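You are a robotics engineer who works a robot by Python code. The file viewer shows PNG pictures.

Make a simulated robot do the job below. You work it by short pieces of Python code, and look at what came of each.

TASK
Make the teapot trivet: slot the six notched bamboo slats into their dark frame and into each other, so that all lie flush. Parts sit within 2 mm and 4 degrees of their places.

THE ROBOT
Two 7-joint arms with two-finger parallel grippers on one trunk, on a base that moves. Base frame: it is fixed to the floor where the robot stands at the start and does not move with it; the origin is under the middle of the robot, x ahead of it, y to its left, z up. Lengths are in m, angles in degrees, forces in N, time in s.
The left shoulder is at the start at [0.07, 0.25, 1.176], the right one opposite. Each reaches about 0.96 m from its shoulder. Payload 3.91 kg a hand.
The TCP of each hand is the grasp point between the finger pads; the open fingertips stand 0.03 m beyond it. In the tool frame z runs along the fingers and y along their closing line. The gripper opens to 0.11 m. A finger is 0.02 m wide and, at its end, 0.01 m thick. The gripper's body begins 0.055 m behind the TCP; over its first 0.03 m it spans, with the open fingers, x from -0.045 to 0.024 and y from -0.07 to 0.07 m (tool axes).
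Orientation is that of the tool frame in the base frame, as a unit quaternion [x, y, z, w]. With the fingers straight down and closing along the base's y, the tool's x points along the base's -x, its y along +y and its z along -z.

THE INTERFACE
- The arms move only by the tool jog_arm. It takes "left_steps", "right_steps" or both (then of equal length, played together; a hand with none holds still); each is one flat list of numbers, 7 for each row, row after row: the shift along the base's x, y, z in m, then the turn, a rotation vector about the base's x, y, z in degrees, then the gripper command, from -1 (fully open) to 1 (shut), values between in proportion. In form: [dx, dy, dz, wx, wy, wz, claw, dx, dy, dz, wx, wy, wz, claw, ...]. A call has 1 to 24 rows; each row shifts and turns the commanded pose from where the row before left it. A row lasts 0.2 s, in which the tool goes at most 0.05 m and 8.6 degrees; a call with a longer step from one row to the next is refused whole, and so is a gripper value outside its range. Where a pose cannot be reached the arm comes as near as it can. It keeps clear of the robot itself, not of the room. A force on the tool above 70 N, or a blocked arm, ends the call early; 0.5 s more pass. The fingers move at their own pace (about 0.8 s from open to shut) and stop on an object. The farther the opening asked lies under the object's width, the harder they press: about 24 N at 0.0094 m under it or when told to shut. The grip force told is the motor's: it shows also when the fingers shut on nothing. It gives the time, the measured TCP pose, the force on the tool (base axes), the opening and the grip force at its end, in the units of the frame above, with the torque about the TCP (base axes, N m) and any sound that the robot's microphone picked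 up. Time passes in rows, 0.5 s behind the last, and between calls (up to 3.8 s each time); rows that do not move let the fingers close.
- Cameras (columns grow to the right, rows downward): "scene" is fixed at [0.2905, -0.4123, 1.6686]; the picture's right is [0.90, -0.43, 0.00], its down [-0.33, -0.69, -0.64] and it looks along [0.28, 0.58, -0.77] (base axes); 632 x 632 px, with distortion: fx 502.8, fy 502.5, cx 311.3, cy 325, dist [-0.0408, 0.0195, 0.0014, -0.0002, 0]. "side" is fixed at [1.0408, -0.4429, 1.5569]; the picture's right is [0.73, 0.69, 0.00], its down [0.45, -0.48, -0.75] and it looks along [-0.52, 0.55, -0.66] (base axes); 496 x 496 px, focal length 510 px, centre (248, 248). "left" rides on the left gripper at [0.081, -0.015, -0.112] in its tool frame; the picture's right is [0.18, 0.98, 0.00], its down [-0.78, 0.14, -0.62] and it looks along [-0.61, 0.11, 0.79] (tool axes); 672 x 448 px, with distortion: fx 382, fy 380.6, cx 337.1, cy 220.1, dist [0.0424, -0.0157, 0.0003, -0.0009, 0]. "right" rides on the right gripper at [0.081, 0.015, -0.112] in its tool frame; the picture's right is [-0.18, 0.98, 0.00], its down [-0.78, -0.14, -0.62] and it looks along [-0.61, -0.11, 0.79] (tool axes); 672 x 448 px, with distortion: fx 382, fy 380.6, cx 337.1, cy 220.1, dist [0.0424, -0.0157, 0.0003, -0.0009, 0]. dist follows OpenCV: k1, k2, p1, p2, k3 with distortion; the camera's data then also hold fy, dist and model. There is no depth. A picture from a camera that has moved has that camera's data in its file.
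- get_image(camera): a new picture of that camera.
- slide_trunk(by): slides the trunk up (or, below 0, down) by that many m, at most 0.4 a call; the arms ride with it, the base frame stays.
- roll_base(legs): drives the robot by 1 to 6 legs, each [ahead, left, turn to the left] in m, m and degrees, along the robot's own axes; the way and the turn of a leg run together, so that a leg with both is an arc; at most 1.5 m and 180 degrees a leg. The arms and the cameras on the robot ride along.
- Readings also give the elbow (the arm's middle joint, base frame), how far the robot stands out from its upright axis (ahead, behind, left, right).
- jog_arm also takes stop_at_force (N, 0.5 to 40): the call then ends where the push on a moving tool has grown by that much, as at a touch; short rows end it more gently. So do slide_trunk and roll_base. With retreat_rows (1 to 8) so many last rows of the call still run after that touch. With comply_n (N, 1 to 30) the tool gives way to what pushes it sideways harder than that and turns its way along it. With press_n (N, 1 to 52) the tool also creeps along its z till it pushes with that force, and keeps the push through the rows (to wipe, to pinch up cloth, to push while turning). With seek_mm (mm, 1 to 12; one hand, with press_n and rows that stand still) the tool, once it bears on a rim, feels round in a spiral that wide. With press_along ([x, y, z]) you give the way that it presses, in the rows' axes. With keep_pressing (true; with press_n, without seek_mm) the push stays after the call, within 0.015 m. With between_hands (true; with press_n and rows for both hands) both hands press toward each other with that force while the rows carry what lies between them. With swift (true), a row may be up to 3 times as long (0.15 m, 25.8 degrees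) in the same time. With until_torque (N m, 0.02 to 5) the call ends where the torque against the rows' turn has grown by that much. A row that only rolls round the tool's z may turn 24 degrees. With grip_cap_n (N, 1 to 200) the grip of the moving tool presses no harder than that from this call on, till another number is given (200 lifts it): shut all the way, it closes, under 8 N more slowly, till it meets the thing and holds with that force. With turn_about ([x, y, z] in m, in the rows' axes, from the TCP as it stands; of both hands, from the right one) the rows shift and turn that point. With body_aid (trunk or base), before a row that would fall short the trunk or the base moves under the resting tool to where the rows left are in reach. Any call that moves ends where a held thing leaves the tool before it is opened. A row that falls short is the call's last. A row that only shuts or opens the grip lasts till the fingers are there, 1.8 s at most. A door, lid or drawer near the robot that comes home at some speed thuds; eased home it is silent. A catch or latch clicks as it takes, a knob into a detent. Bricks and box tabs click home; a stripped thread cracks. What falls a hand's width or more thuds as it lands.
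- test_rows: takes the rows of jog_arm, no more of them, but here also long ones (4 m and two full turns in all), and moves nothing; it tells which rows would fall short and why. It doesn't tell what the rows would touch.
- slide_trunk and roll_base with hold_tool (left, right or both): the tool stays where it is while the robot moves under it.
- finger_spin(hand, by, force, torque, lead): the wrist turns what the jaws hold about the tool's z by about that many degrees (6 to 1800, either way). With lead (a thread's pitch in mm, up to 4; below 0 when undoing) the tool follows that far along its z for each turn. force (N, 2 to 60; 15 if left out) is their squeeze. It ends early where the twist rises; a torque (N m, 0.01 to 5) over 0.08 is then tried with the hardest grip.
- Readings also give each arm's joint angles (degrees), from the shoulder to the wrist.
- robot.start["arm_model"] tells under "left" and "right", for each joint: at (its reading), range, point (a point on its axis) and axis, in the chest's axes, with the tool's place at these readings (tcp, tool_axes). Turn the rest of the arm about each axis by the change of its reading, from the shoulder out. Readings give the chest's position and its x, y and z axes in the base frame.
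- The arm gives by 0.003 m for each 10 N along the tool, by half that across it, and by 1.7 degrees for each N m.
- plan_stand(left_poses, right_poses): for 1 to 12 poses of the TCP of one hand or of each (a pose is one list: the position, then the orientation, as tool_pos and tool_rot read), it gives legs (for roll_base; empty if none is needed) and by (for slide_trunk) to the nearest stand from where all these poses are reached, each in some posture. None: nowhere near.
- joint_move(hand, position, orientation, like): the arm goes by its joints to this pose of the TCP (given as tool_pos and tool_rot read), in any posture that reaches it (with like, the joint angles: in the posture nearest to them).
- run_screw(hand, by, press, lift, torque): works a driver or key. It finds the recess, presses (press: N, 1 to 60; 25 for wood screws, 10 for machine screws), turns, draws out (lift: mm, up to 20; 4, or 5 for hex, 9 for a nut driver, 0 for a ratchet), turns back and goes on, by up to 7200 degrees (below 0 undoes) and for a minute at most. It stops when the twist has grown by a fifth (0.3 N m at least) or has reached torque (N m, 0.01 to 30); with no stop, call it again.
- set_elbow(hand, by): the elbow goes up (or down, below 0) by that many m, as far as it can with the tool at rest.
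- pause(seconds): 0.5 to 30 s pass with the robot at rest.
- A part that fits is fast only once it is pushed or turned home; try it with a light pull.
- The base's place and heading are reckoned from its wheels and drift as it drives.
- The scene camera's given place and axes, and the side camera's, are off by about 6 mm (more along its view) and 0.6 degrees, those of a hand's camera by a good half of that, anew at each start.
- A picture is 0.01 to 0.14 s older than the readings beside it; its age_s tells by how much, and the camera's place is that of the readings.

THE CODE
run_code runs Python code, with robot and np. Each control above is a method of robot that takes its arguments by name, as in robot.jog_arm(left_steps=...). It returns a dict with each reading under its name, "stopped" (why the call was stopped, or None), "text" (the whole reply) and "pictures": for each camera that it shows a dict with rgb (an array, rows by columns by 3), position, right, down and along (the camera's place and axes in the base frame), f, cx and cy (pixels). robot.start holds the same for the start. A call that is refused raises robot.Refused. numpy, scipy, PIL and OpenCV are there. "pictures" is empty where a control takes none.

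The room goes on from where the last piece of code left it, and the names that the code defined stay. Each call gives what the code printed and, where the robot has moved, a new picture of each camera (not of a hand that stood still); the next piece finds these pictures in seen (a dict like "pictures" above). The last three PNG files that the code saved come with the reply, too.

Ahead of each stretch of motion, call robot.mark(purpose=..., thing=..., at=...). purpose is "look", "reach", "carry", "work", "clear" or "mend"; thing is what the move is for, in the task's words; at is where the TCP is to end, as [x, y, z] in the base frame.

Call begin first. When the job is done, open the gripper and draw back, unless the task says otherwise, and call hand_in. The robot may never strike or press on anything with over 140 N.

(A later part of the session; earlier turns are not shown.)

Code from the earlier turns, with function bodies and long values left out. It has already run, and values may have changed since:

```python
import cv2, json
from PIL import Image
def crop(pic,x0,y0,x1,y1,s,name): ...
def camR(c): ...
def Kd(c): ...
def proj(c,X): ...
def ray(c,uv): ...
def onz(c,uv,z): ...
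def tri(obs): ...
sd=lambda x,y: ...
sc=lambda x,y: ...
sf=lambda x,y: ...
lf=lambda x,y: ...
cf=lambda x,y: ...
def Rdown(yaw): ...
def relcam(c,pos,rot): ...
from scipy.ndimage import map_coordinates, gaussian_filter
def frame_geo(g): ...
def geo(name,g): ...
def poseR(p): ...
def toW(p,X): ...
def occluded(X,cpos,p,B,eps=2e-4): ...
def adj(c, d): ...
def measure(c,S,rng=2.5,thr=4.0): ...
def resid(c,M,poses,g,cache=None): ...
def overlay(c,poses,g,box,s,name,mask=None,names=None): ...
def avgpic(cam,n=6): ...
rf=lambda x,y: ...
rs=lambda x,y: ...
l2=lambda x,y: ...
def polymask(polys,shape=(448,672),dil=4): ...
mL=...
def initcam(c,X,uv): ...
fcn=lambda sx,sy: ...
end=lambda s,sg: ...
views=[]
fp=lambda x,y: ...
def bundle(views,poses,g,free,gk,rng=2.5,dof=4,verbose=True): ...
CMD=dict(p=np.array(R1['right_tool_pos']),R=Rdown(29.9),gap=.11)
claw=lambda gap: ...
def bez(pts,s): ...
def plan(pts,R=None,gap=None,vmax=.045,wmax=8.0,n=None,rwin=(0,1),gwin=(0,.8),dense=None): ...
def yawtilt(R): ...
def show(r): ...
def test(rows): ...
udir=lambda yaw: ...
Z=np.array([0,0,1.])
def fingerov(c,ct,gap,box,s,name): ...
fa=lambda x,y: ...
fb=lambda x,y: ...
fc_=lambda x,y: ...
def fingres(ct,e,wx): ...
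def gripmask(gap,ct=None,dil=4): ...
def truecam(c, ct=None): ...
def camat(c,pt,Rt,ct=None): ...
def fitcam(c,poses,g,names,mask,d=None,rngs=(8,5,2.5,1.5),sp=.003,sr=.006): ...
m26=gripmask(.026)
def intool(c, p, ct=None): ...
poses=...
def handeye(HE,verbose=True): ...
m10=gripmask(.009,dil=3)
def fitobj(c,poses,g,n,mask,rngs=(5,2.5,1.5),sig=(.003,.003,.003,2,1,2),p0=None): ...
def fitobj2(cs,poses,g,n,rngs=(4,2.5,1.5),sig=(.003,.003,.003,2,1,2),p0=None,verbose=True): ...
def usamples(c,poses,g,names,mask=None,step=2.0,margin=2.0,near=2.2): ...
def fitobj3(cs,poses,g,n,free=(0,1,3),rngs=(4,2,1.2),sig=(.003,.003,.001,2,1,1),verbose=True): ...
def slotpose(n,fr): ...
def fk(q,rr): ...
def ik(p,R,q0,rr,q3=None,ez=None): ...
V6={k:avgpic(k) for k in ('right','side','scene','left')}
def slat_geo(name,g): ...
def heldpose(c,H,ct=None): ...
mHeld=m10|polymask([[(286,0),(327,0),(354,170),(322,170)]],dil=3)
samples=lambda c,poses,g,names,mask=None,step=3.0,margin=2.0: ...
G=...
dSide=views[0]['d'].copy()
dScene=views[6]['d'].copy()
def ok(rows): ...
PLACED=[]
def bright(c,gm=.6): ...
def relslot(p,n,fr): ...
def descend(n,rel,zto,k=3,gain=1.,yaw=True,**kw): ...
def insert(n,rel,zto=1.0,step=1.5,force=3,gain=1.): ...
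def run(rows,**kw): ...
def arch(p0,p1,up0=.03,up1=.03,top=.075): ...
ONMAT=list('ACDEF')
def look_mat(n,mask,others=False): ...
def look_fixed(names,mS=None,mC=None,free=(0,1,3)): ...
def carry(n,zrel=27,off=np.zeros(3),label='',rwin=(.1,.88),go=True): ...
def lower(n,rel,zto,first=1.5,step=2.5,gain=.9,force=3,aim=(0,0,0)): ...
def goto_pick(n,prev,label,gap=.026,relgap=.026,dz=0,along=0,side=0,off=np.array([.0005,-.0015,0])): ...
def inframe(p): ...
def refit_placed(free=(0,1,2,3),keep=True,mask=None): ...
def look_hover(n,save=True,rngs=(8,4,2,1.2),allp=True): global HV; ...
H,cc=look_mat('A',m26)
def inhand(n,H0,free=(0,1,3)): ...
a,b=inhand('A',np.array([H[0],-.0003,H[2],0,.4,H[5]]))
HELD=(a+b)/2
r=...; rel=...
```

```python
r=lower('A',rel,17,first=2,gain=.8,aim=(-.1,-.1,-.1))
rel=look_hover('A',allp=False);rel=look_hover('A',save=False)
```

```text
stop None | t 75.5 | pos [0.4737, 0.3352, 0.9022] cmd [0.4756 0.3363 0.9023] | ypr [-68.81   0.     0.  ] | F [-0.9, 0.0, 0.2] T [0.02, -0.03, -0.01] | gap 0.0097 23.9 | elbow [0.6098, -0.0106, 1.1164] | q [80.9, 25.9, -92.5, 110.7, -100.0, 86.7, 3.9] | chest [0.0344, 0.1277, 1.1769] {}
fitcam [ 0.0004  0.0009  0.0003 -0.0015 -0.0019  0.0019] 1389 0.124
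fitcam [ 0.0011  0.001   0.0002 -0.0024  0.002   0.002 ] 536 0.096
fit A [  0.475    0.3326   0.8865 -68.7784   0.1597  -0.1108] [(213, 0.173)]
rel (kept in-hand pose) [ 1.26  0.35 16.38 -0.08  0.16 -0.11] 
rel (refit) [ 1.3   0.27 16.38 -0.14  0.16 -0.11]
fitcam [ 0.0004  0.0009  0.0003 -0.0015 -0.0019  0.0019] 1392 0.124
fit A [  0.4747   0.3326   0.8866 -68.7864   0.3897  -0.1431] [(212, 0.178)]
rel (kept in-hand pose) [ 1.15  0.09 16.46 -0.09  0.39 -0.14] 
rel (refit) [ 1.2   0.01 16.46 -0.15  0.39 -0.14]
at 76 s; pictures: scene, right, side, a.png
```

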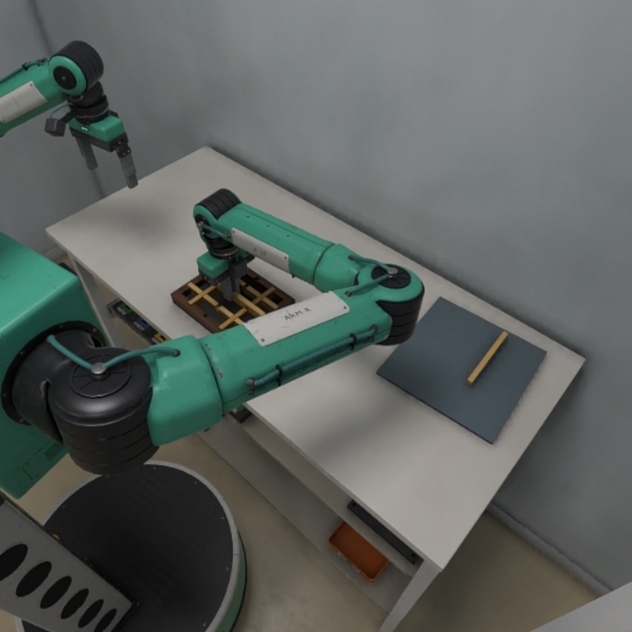

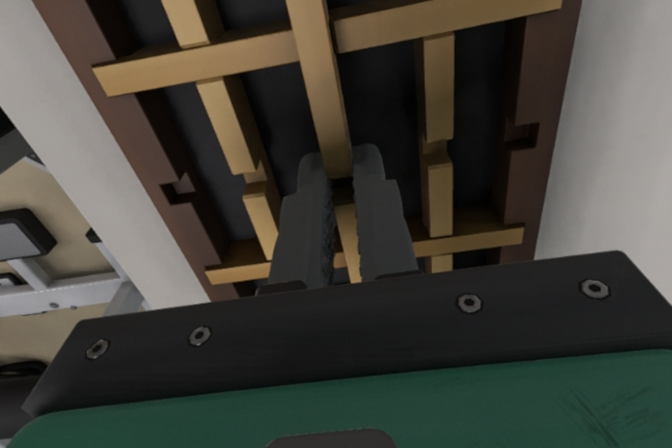

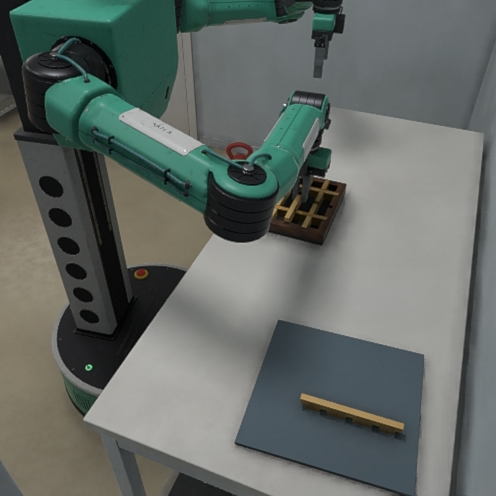

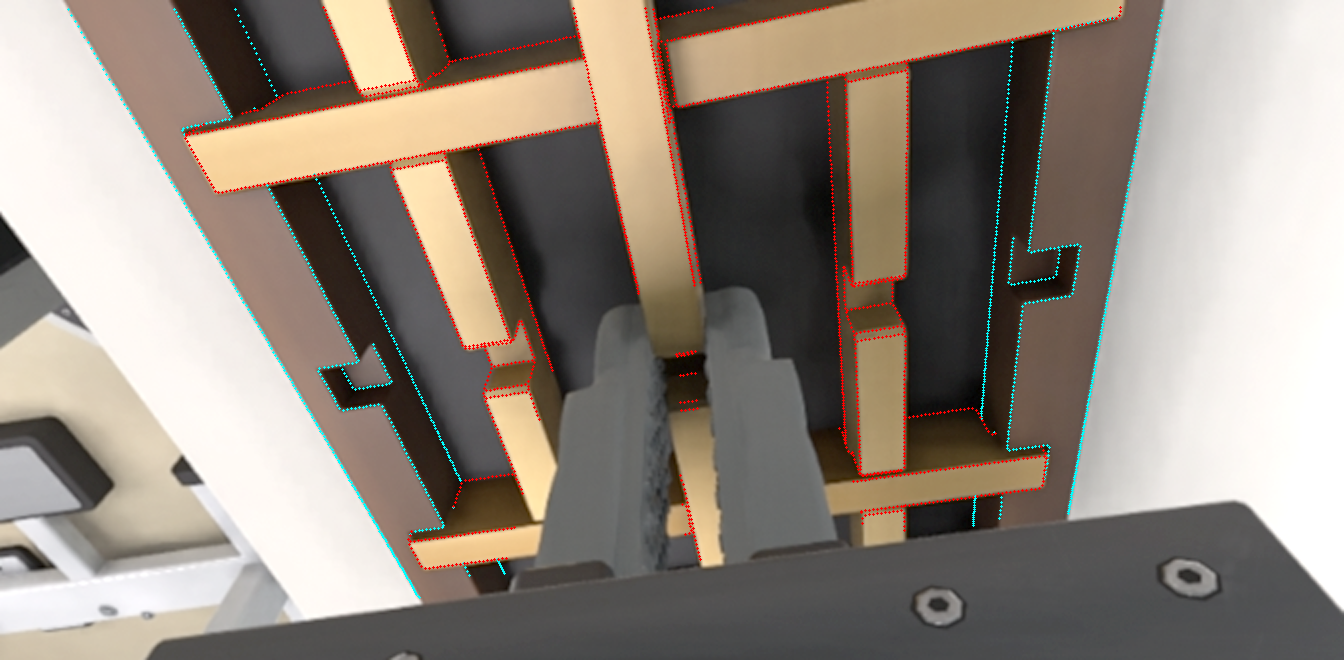

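```python
r=insert('A',np.array([1.1,.15,rel[2],0]),zto=1.0,force=5)
rel=look_hover('A');refit_placed()
```

```text
stop stopped in row 7 (right hand): the force on the tool changed by as much as was asked; the commanded pose now lies on the row's line, as far along as the tool got | t 77.4 | pos [0.4738, 0.3345, 0.8966] cmd [0.475  0.3373 0.8966] | ypr [-68.97  -0.13   0.19] | F [1.5, -1.3, 0.6] T [0.01, 0.0, -0.05] | gap 0.0097 23.8 | elbow [0.6089, -0.0088, 1.1162] | q [80.4, 25.7, -92.8, 110.4, -100.6, 86.4, 4.0] | chest [0.0345, 0.1273, 1.1768] {}
fitcam [ 0.0003 -0.0004 -0.0003 -0.0021 -0.0002  0.0019] 1404 0.146
fit A [  0.4741   0.3333   0.8809 -68.8372   0.3951  -0.1797] [(213, 0.146)]
rel (kept in-hand pose) [ 0.21 -0.23 10.7  -0.12  0.4  -0.18] 
rel (refit) [ 0.34 -0.31 10.7  -0.2   0.4  -0.18]
B [-39.94  -0.28   2.6   -0.21   0.     0.  ]
E [40.02  0.16  3.13 -0.12  0.    0.  ]
F [ -0.25 -49.36   3.46  -0.02   0.     0.  ]
C [-0.86 49.63  1.24  0.02  0.    0.  ]
at 77 s; pictures: scene, right, side, a.png
```

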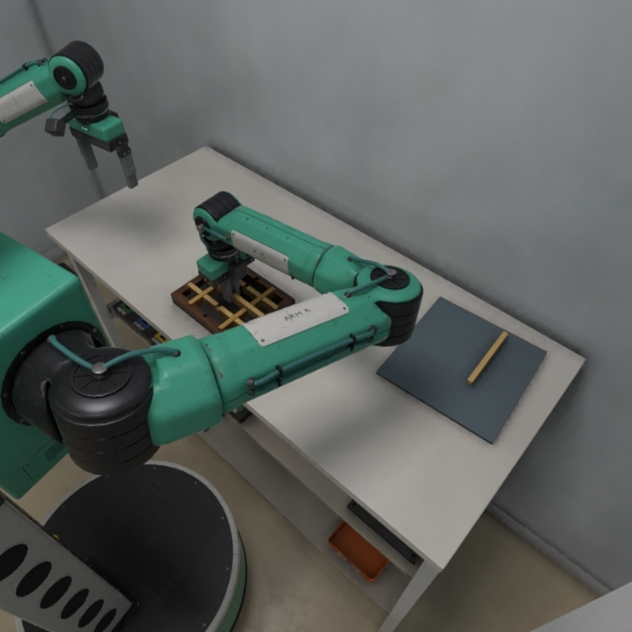

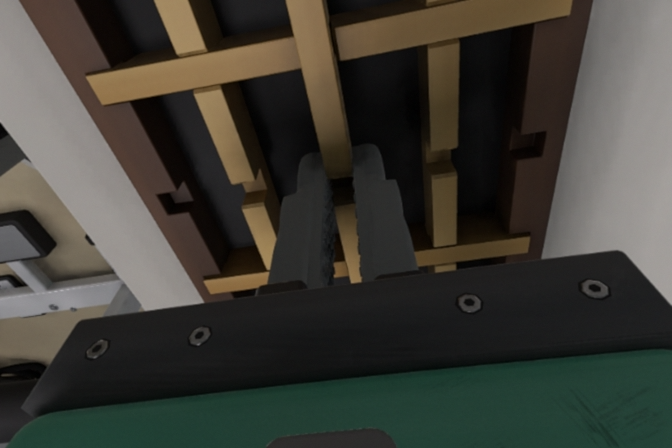

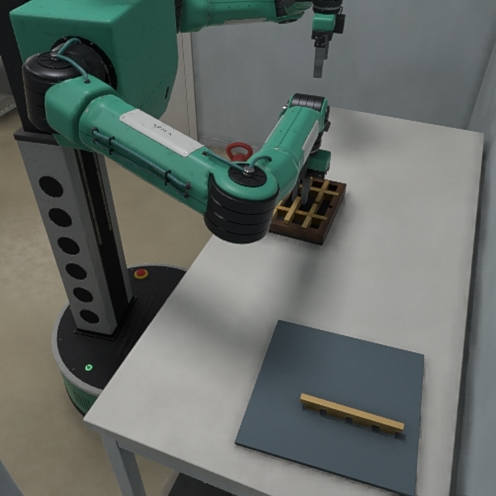

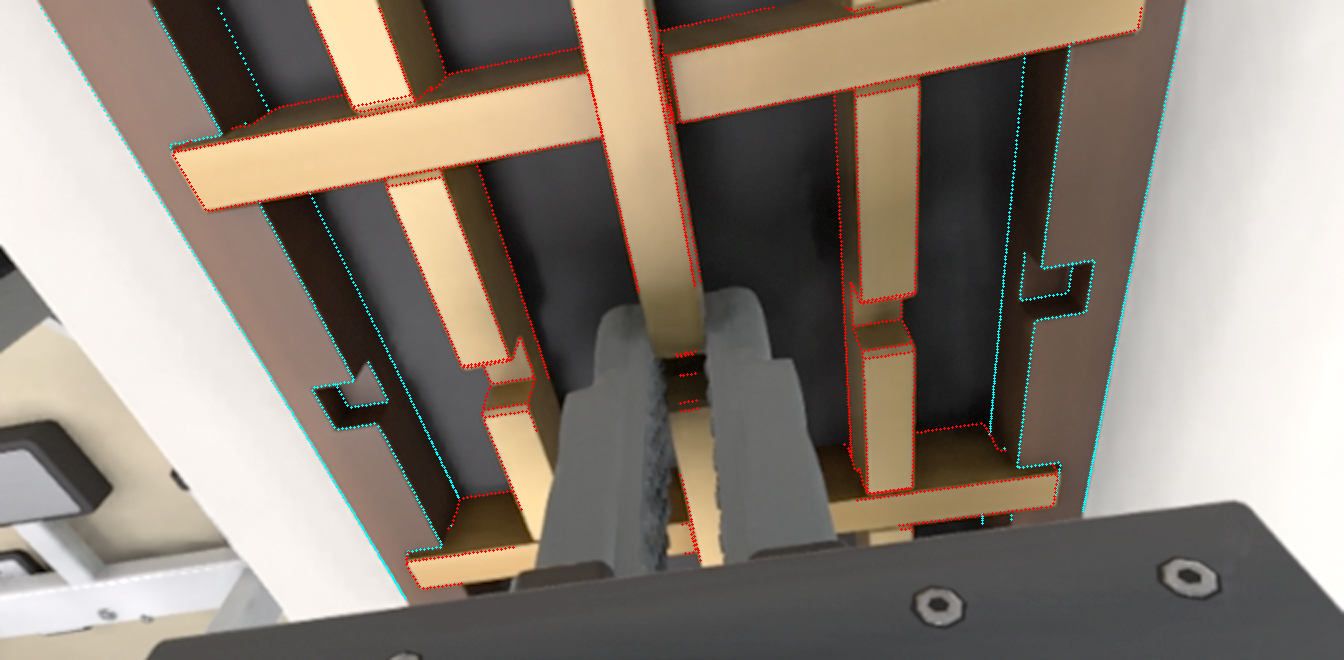

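```python
for k in PLACED: poses[k][2]=poses['fr'][2]+.0032
rel=look_hover('A',allp=False,save=False);refit_placed(free=(0,1,3))
VL=avgpic('left',10);VL['avg']=VL['avg']*1.6
ps=dict(HV['ps']);ps.update({k:poses[k] for k in PLACED})
dL=fitcam(VL,ps,G,['fr','E','C'],mL,d=views[4]['d'],rngs=(5,3,2,1.2))
overlay(adj(VL,dL),ps,G,(20,0,140,100),10,'a.png')
crop(np.clip(VL['avg'],0,255).astype(np.uint8),20,0,140,100,10,'b.png')
overlay(adj(avgpic('side'),dSide),ps,G,(255,180,345,250),12,'c.png')
```

```text
fitcam [ 0.0005 -0.0015  0.0002  0.0039  0.0007  0.002 ] 1357 0.235
fitcam [ 0.0012 -0.0002 -0.0003 -0.0021  0.0045  0.0014] 521 0.102
fit A [  0.4743   0.3334   0.8808 -68.8311   0.1441  -0.0823] [(213, 0.127)]
rel (kept in-hand pose) [ 0.13  0.05 10.62 -0.15  0.14 -0.08] 
rel (refit) [ 0.26 -0.03 10.62 -0.2   0.14 -0.08]
B [-39.54   0.     3.2   -0.23   0.     0.  ]
E [40.17  0.32  3.2  -0.18  0.    0.  ]
F [ -0.25 -49.35   3.2    0.19   0.     0.  ]
C [ 0.48 50.18  3.2   0.09  0.    0.  ]
fitcam [ 0.0001 -0.0008 -0.0051 -0.0052  0.0047 -0.0024] 305 0.131
at 77 s; pictures: a.png, b.png, c.png
```

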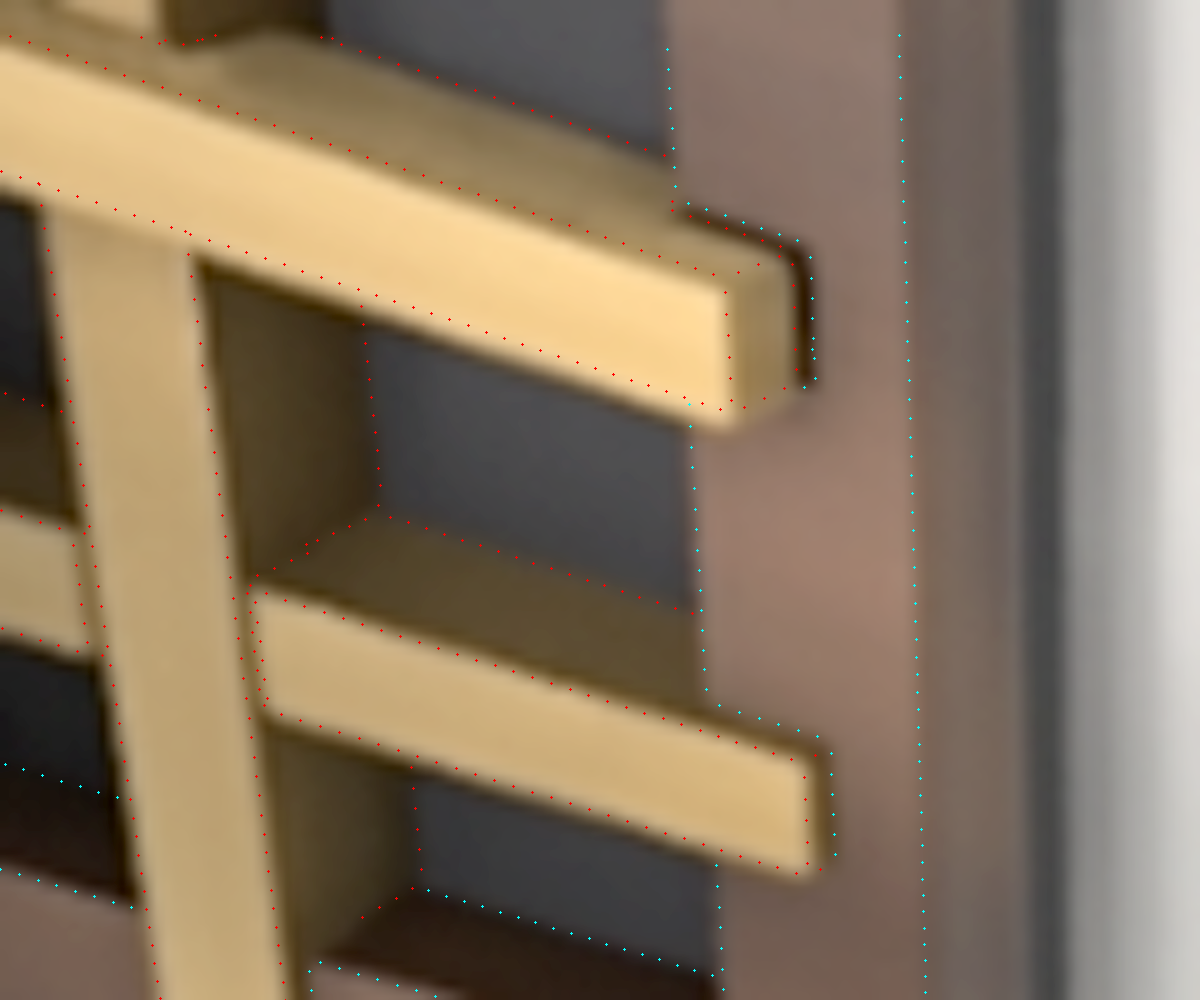

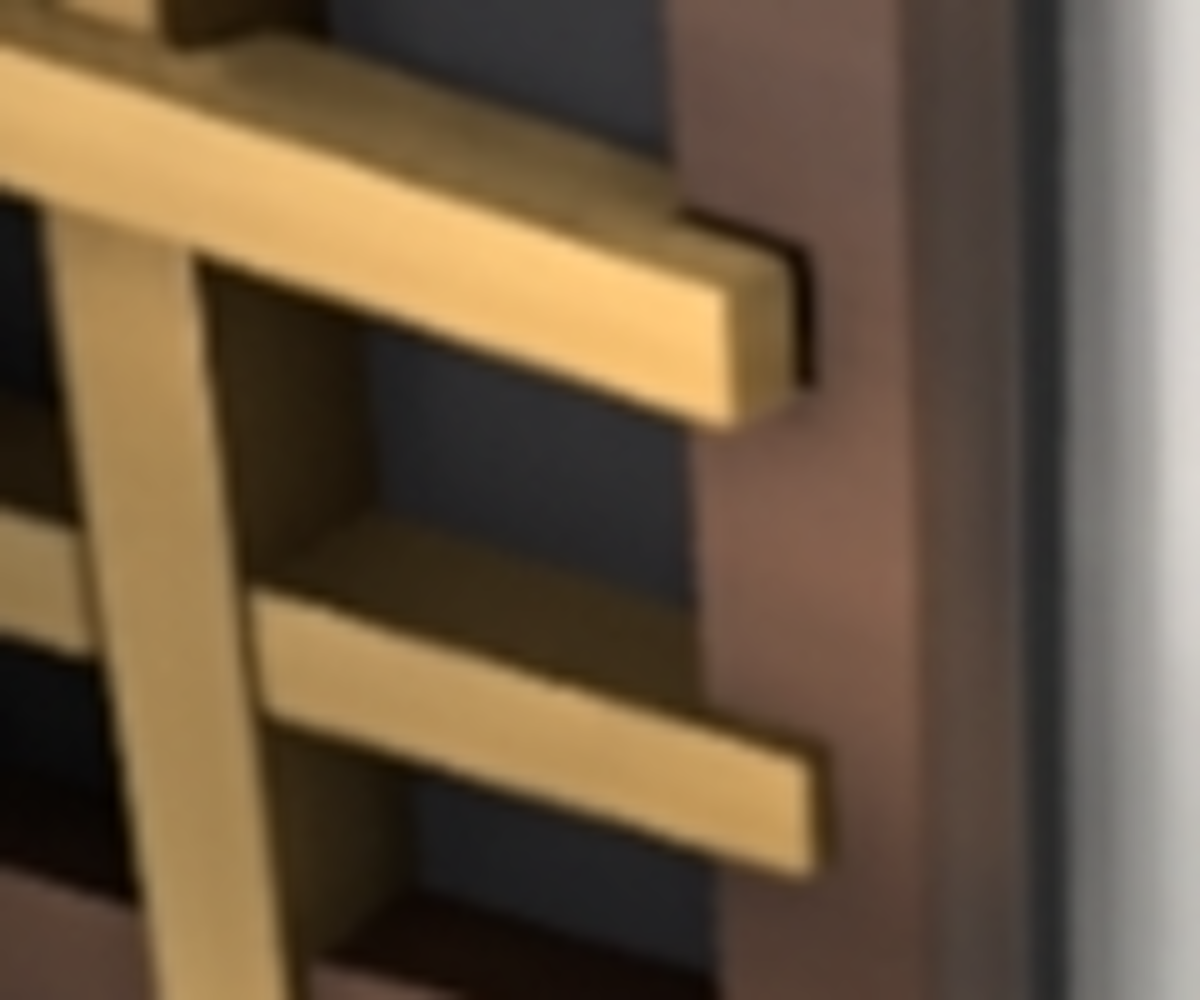

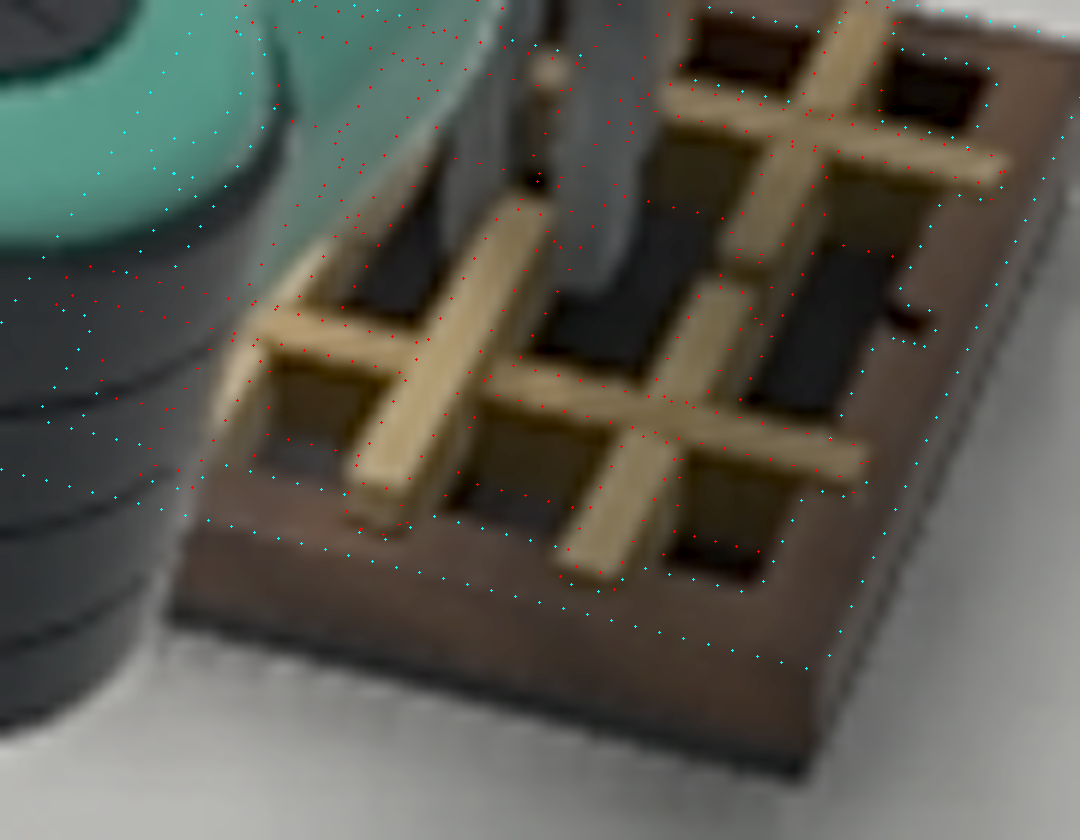

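```python
cL=adj(VL,dL);cS=adj(avgpic('side'),dSide);mS=polymask([[(0,0),(496,0),(496,196),(312,196),(312,206),(285,203),(270,230),(0,230)]],(496,496),1)
for cs,fre in (([(cL,mL)],(0,1)),([(cL,mL)],(0,1,2,3)),([(cS,mS)],(0,1)),([(HV['cc'],m10)],(0,1,3)),([(cL,mL),(cS,mS),(HV['cc'],m10)],(0,1,2,3,5))):
    p=fitobj3(cs,ps,G,'A',free=fre,rngs=(2.5,2,1.5));q=relslot(p,'A',poses['fr']);print(q.round(2),'ends across (left,right)',(q[1]-97*np.radians(q[3])).round(2),(q[1]+97*np.radians(q[3])).round(2))
for k in 'EC':
    p=fitobj3([(cL,mL)],ps,G,k,free=(0,1),rngs=(2.5,2,1.5));print(k,inframe(p),inframe(ps[k]))
```

```text
fit A [  0.4753   0.3338   0.8808 -68.8311   0.1441  -0.0823] [(122, 0.208)]
[ 0.3   0.98 10.62 -0.2   0.14 -0.08] ends across (left,right) 1.31 0.64
fit A [  0.4716   0.3356   0.8871 -69.0747   0.1441  -0.0823] [(124, 0.086)]
[-2.74 -1.76 16.99 -0.44  0.14 -0.08] ends across (left,right) -1.01 -2.51
fit A [  0.4733   0.3342   0.8808 -68.8311   0.1441  -0.0823] [(13, 0.242)]
[-0.8  -0.74 10.62 -0.2   0.14 -0.08] ends across (left,right) -0.41 -1.08
fit A [  0.4743   0.3334   0.8808 -68.8433   0.1441  -0.0823] [(194, 0.123)]
[ 0.26 -0.03 10.62 -0.21  0.14 -0.08] ends across (left,right) 0.32 -0.39
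fit A [  0.4741   0.3343   0.882  -68.9243   0.1441   0.4696] [(122, 0.185), (12, 0.266), (195, 0.201)]
[-0.61  0.09 11.85 -0.29  0.14  0.47] ends across (left,right) 0.58 -0.41
fit E [  0.5115   0.3489   0.8734 -68.8178   0.       0.    ] [(112, 0.168)]
E [40.21  0.58  3.2  -0.18  0.    0.  ] [40.17  0.32  3.2  -0.18  0.    0.  ]
fit C [   0.4567    0.3808    0.8734 -158.5447    0.        0.    ] [(91, 0.164)]
C [ 0.77 50.24  3.2   0.09  0.    0.  ] [ 0.48 50.18  3.2   0.09  0.    0.  ]
at 77 s; pictures: none, as the robot has not moved
```

```python
robot.mark(purpose='work',thing='middle long slat, squared and pressed home',at=list(map(float,CMD['p']-Z*.0075)))
dv=udir(-68.6)*.0004+udir(21.4)*-.0001
rows=[np.r_[dv,0,0,.42,1],[0,0,-.0005,0,0,0,1]]+[[0,0,-.0015,0,0,0,1]]*6
r=run(rows,stop_at_force=5)
rel=look_hover('A',allp=False);refit_placed(free=(0,1,3))
VL=avgpic('left',10);crop(np.clip(VL['avg']*1.6,0,255).astype(np.uint8),20,0,140,100,8,'b.png')
```

```text
stop stopped in row 6 (right hand): the force on the tool changed by as much as was asked; the commanded pose now lies on the row's line, as far along as the tool got | t 79.0 | pos [0.4736, 0.3355, 0.894] cmd [0.4751 0.3369 0.894 ] | ypr [-68.56   0.     0.  ] | F [1.6, -1.6, 0.0] T [-0.03, 0.01, -0.05] | gap 0.0097 23.2 | elbow [0.6089, -0.0093, 1.1156] | q [80.3, 25.6, -92.9, 110.3, -100.8, 86.3, 3.6] | chest [0.0346, 0.1273, 1.1768] {}
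fitcam [ 0.0012  0.0001 -0.0001 -0.0032  0.0046 -0.0003] 1384 0.139
fitcam [ 0.0012  0.0002 -0.0001 -0.004   0.0048 -0.0003] 523 0.102
fit A [  0.4744   0.3331   0.8789 -68.3325   0.1128  -0.1602] [(222, 0.183)]
rel (kept in-hand pose) [ 0.24  0.03  8.72  0.23  0.11 -0.16] 
rel (refit) [ 0.6  -0.03  8.72  0.3   0.11 -0.16]
B [-39.52  -0.01   3.2   -0.24   0.     0.  ]
E [40.18  0.32  3.2  -0.2   0.    0.  ]
F [ -0.17 -49.5    3.2    0.22   0.     0.  ]
C [ 0.18 50.17  3.2   0.09  0.    0.  ]
at 79 s; pictures: scene, side, a.png, b.png
```

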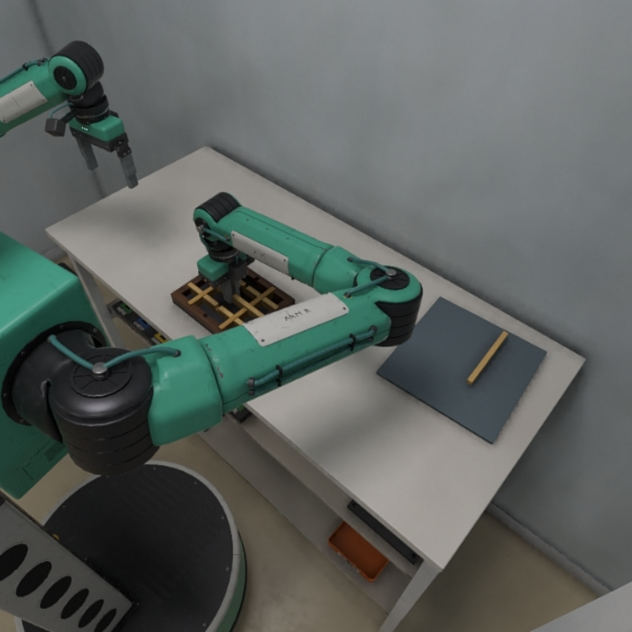

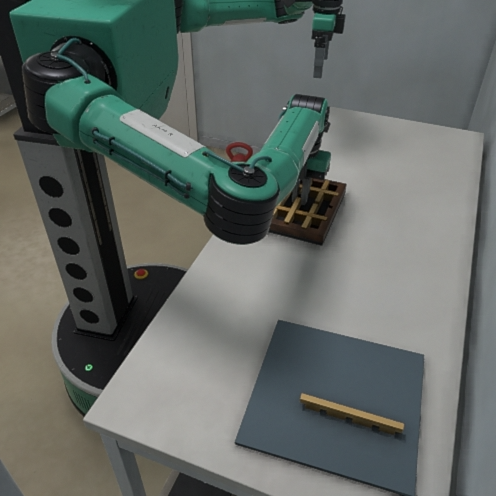

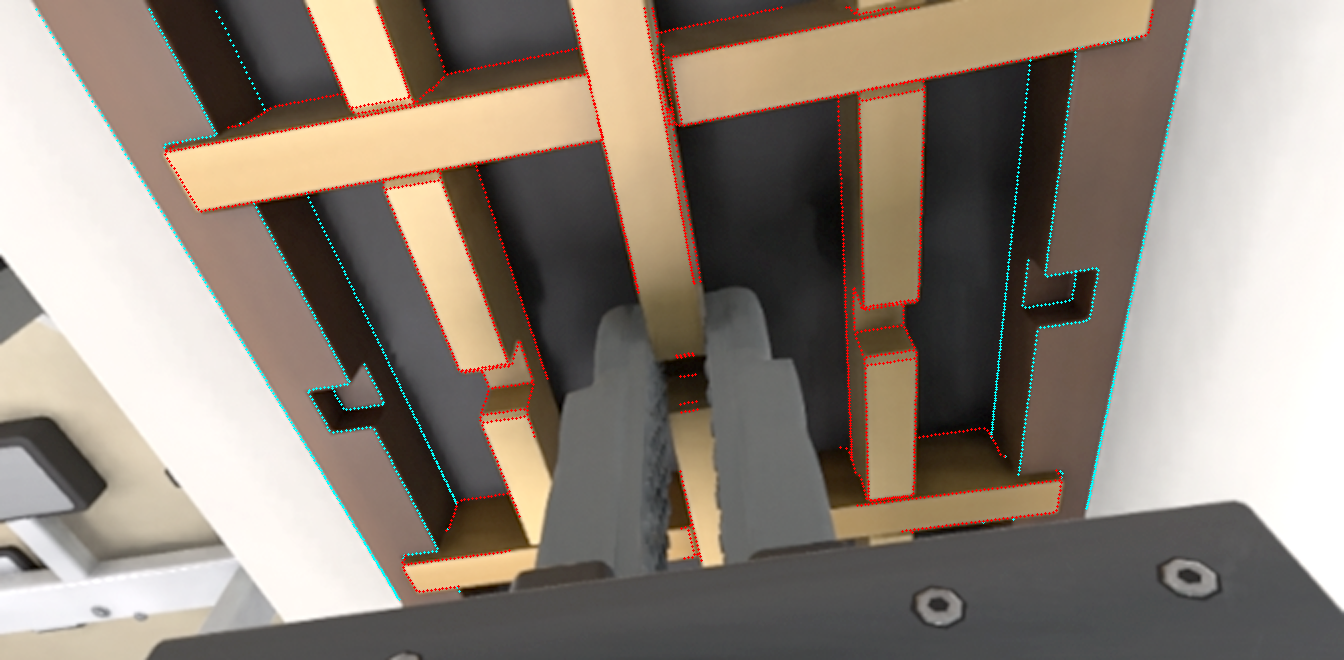

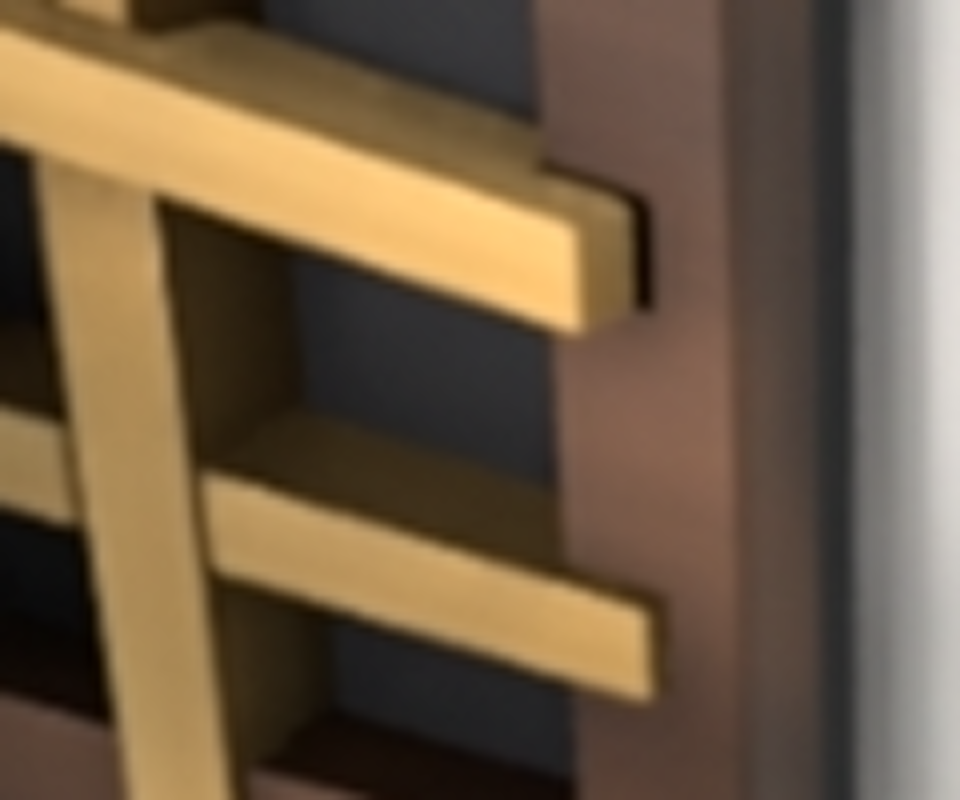

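```python
VL['avg']=VL['avg']*1.6
ps=dict(HV['ps']);ps.update({k:poses[k] for k in PLACED})
dL=fitcam(VL,ps,G,['fr','E','C'],mL,d=dL,rngs=(3,2,1.2));cL2=adj(VL,dL);cS2=adj(avgpic('side'),dSide);cC2=adj(avgpic('scene'),dScene)
for pitch in (0,1.2,2.5,4):
    q=dict(ps);q['A']=ps['A'].copy();q['A'][5]=pitch
    for cs,fre in (([(HV['cc'],m10)],(0,1,3,5)),([(cL2,mL),(cS2,mS),(HV['cc'],m10)],(0,1,3,5))):
        p=fitobj3(cs,q,G,'A',free=fre,rngs=(2.5,2,1.5),sig=(.003,.003,.001,2,1,5));print('   ',pitch,relslot(p,'A',poses['fr']).round(2))
q['A']=ps['A'].copy();q['A'][5]=1.5
overlay(cS2,q,G,(255,180,345,250),12,'a.png')
def side2(c1,c2,box,s,name):
    x0,y0,x1,y1=box
    Image.fromarray(np.hstack([cv2.resize(np.clip(c['avg'],0,255).astype(np.uint8)[y0:y1,x0:x1],None,fx=s,fy=s,interpolation=cv2.INTER_CUBIC) for c in (c1,c2)])).save(name)
side2(cL,cL2,(0,0,110,60),7,'b.png')
side2(bright(cS),bright(cS2),(270,190,320,235),14,'c.png')
```

```text
fitcam [ 0.0004 -0.0003 -0.0052 -0.0064  0.0053 -0.0027] 301 0.135
fit A [  0.4745   0.333    0.8789 -68.469    0.1128   1.1418] [(198, 0.123)]
    0 [ 0.71 -0.04  8.72  0.16  0.11  1.14]
fit A [  0.4741   0.3338   0.8789 -68.6853   0.1128   2.6817] [(115, 0.204), (15, 0.369), (196, 0.196)]
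    0 [-0.17 -0.07  8.72 -0.05  0.11  2.68]
fit A [  0.4745   0.333    0.8789 -68.4697   0.1128   1.148 ] [(198, 0.123)]
    1.2 [ 0.71 -0.04  8.72  0.16  0.11  1.15]
fit A [  0.474    0.3342   0.8789 -68.6802   0.1128   2.77  ] [(116, 0.187), (15, 0.379), (191, 0.207)]
    1.2 [-0.55 -0.07  8.72 -0.05  0.11  2.77]
fit A [  0.4745   0.333    0.8789 -68.4705   0.1128   1.1546] [(198, 0.123)]
    2.5 [ 0.71 -0.04  8.72  0.16  0.11  1.15]
fit A [  0.474    0.3342   0.8789 -68.6812   0.1128   2.7611] [(116, 0.183), (15, 0.374), (195, 0.206)]
    2.5 [-0.53 -0.07  8.72 -0.05  0.11  2.76]
fit A [  0.4745   0.333    0.8789 -68.4712   0.1128   1.1602] [(198, 0.122)]
    4 [ 0.71 -0.04  8.72  0.16  0.11  1.16]
fit A [  0.4744   0.333    0.8789 -68.6784   0.1128   2.7067] [(111, 0.185), (14, 0.429), (201, 0.205)]
    4 [ 0.7  -0.07  8.72 -0.04  0.11  2.71]
at 79 s; pictures: a.png, b.png, c.png
```

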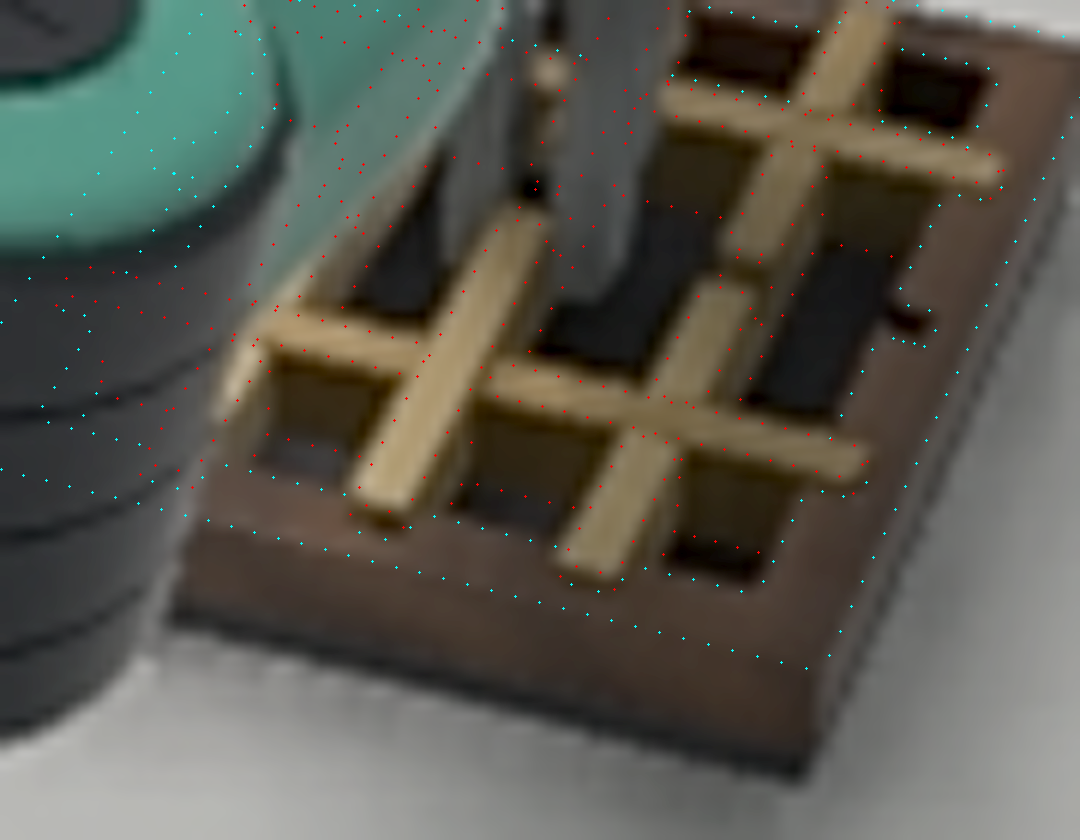

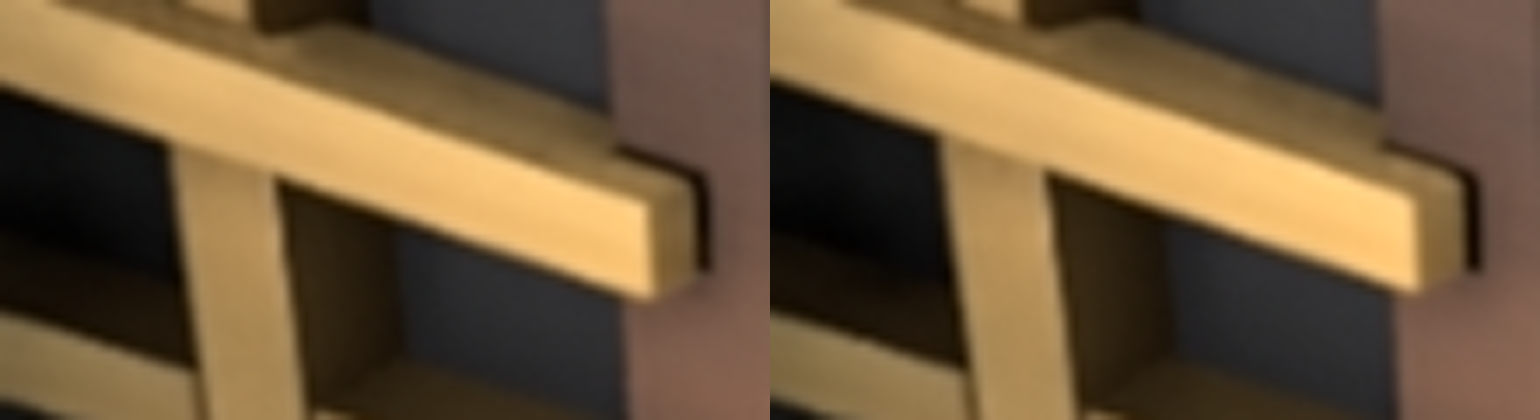

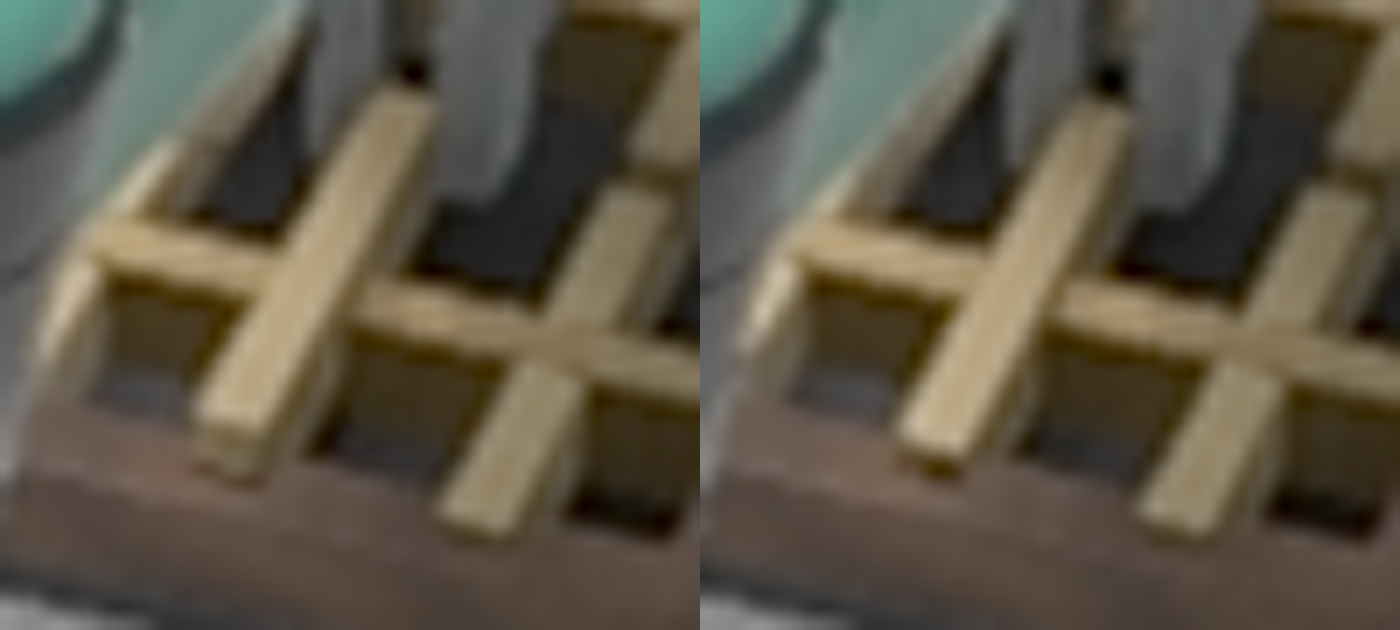

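```python
import matplotlib;matplotlib.use('Agg');import matplotlib.pyplot as plt
```

```text
Traceback (most recent call last):
  File "code50", line 2, in <module>
    import matplotlib;matplotlib.use('Agg');import matplotlib.pyplot as plt
    ^^^^^^^^^^^^^^^^^
ModuleNotFoundError: No module named 'matplotlib'
at 79 s; pictures: none, as the robot has not moved
```

```python
def rect(c,xr,yr,z=0,res=.05):
    xs=np.arange(*xr,res);ys=np.arange(*yr,res);Y,X=np.meshgrid(ys,xs)
    uv=proj(c,toW(poses['fr'],np.c_[X.ravel(),Y.ravel(),np.full(X.size,z)]*1e-3))
    return np.stack([map_coordinates(c['avg'][...,k],[uv[:,1],uv[:,0]],order=3,mode='nearest') for k in range(3)],-1).reshape(*X.shape,3)
e0=dict(V6['left']);e0['avg']=e0['avg']*1.6
mk=polymask([[(0,0),(82,0),(88,80),(0,60)]])|mL
cs=[]
for c,pp in ((e0,{'fr':poses['fr']}),(cL,ps),(cL2,ps)):
    d=fitcam(c,pp,G,['fr'],mL,d=views[4]['d'] if c is e0 else None,rngs=(4,2,1.2,1.2));cs.append(adj(c,d))
ims=[rect(c,(-12,50),(84,108)) for c in cs]
im=np.clip(np.hstack(ims),0,255).astype(np.uint8).copy()
for x in (-5.57,5.57,34.33,45.47): im[int((x+12)/.05),::6]=(0,255,255)
Image.fromarray(im).save('a.png')
for c in cs:
    a=rect(c,(-8,9),(92,96),res=.5).mean((1,2));print((a/a[0]*100).round(0))
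print(np.arange(-8,9,.5))
for c in cs:
    a=rect(c,(-2,3),(94,102),res=.5).mean((0,2));print((a/a[-1]*100).round(0))
for c in cs:
    a=rect(c,(31,48),(92,96),res=.5).mean((1,2));print((a/a[0]*100).round(0))
for c,z in ((cs[1],10.6),(cs[2],10.6)):
    a=rect(c,(-8,9),(90,95),z=z,res=.5).mean((1,2));print('top',a.round(0))
    a=rect(c,(32,49),(90,95),z=3.3,res=.5).mean((1,2));print('topE',a.round(0))
```

```text
fitcam [-0.0002 -0.0013 -0.0048 -0.0053  0.0023  0.0011] 211 0.094
fitcam [ 0.0001 -0.0004  0.0002  0.0009  0.0005  0.0008] 159 0.091
fitcam [ 0.001  -0.0004 -0.0001  0.0005  0.0017  0.0007] 159 0.084
[100. 101. 101.  99.  94.  84.  76.  73.  72.  73.  73.  73.  72.  73.  73.  73.  72.  72.  73.  73.  69.  60.  48.  40.  35.  37.  49.  71.  96.
 112. 117. 116. 115. 116.]
[100. 100.  99.  97.  87.  65.  42.  42.  72. 108. 128. 133. 130. 125. 120. 120. 124. 129. 132. 132. 132. 131. 131. 130. 130. 129. 127. 127. 126.
 127. 128. 130. 131. 130.]
[100. 100. 100.  98.  92.  76.  61.  69.  98. 126. 139. 141. 137. 132. 130. 130. 131. 132. 132. 130. 129. 128. 128. 127. 126. 125. 124. 124. 123.
 122. 123. 122. 121. 120.]
[-8.  -7.5 -7.  -6.5 -6.  -5.5 -5.  -4.5 -4.  -3.5 -3.  -2.5 -2.  -1.5 -1.  -0.5  0.   0.5  1.   1.5  2.   2.5  3.   3.5  4.   4.5  5.   5.5  6.
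  6.5  7.   7.5  8.   8.5]
[ 66.  67.  66.  66.  65.  64.  63.  63.  66.  75.  88.  97. 100. 101. 100. 100.]
[114. 111. 109. 108. 109. 102.  74.  36.  16.  36.  68.  88.  96.  97.  98. 100.]
[121. 119. 118. 116. 111.  94.  59.  24.  14.  40.  71.  89.  96.  97.  98. 100.]
[100.  99.  99.  99.  98.  95.  89.  81.  74.  70.  68.  68.  68.  68.  68.  67.  66.  66.  66.  67.  64.  57.  47.  37.  29.  25.  24.  29.  41.
  59.  75.  85.  87.  85.]
[100.  98.  97.  95.  93.  89.  82.  74.  65.  59.  65.  88. 124. 160. 182. 189. 189. 187. 185. 185. 183. 182. 180. 178. 176. 174. 174. 175. 176.
 176. 171. 158. 135. 107.]
[100.  98.  97.  95.  93.  90.  84.  77.  68.  61.  62.  80. 113. 150. 178. 189. 190. 188. 187. 186. 185. 183. 181. 179. 178. 176. 176. 176. 177.
 178. 175. 165. 144. 117.]
top [ 77.  84.  93. 100. 105. 107. 107. 113. 132. 161. 186. 195. 195. 194. 193. 193. 193. 192. 190. 188. 186. 185. 185. 185. 186. 187. 189. 186. 167.
 130.  88.  59.  49.  51.]
topE [ 69.  64.  57.  49.  47.  58.  84. 117. 144. 157. 158. 156. 154. 153. 153. 153. 152. 150. 149. 147. 146. 146. 147. 148. 148. 142. 128. 106.  81.
  62.  53.  51.  53.  54.]
top [ 83.  91.  99. 104. 106. 106. 108. 123. 154. 185. 200. 202. 200. 199. 199. 198. 198. 196. 194. 192. 190. 190. 190. 191. 192. 194. 192. 178. 145.
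 100.  65.  52.  53.  55.]
topE [ 72.  68.  61.  54.  49.  55.  78. 111. 143. 161. 165. 164. 161. 160. 160. 159. 158. 157. 155. 154. 152. 152. 152. 154. 154. 150. 138. 116.  91.
  69.  58.  55.  56.  56.]
at 79 s; pictures: a.png
```

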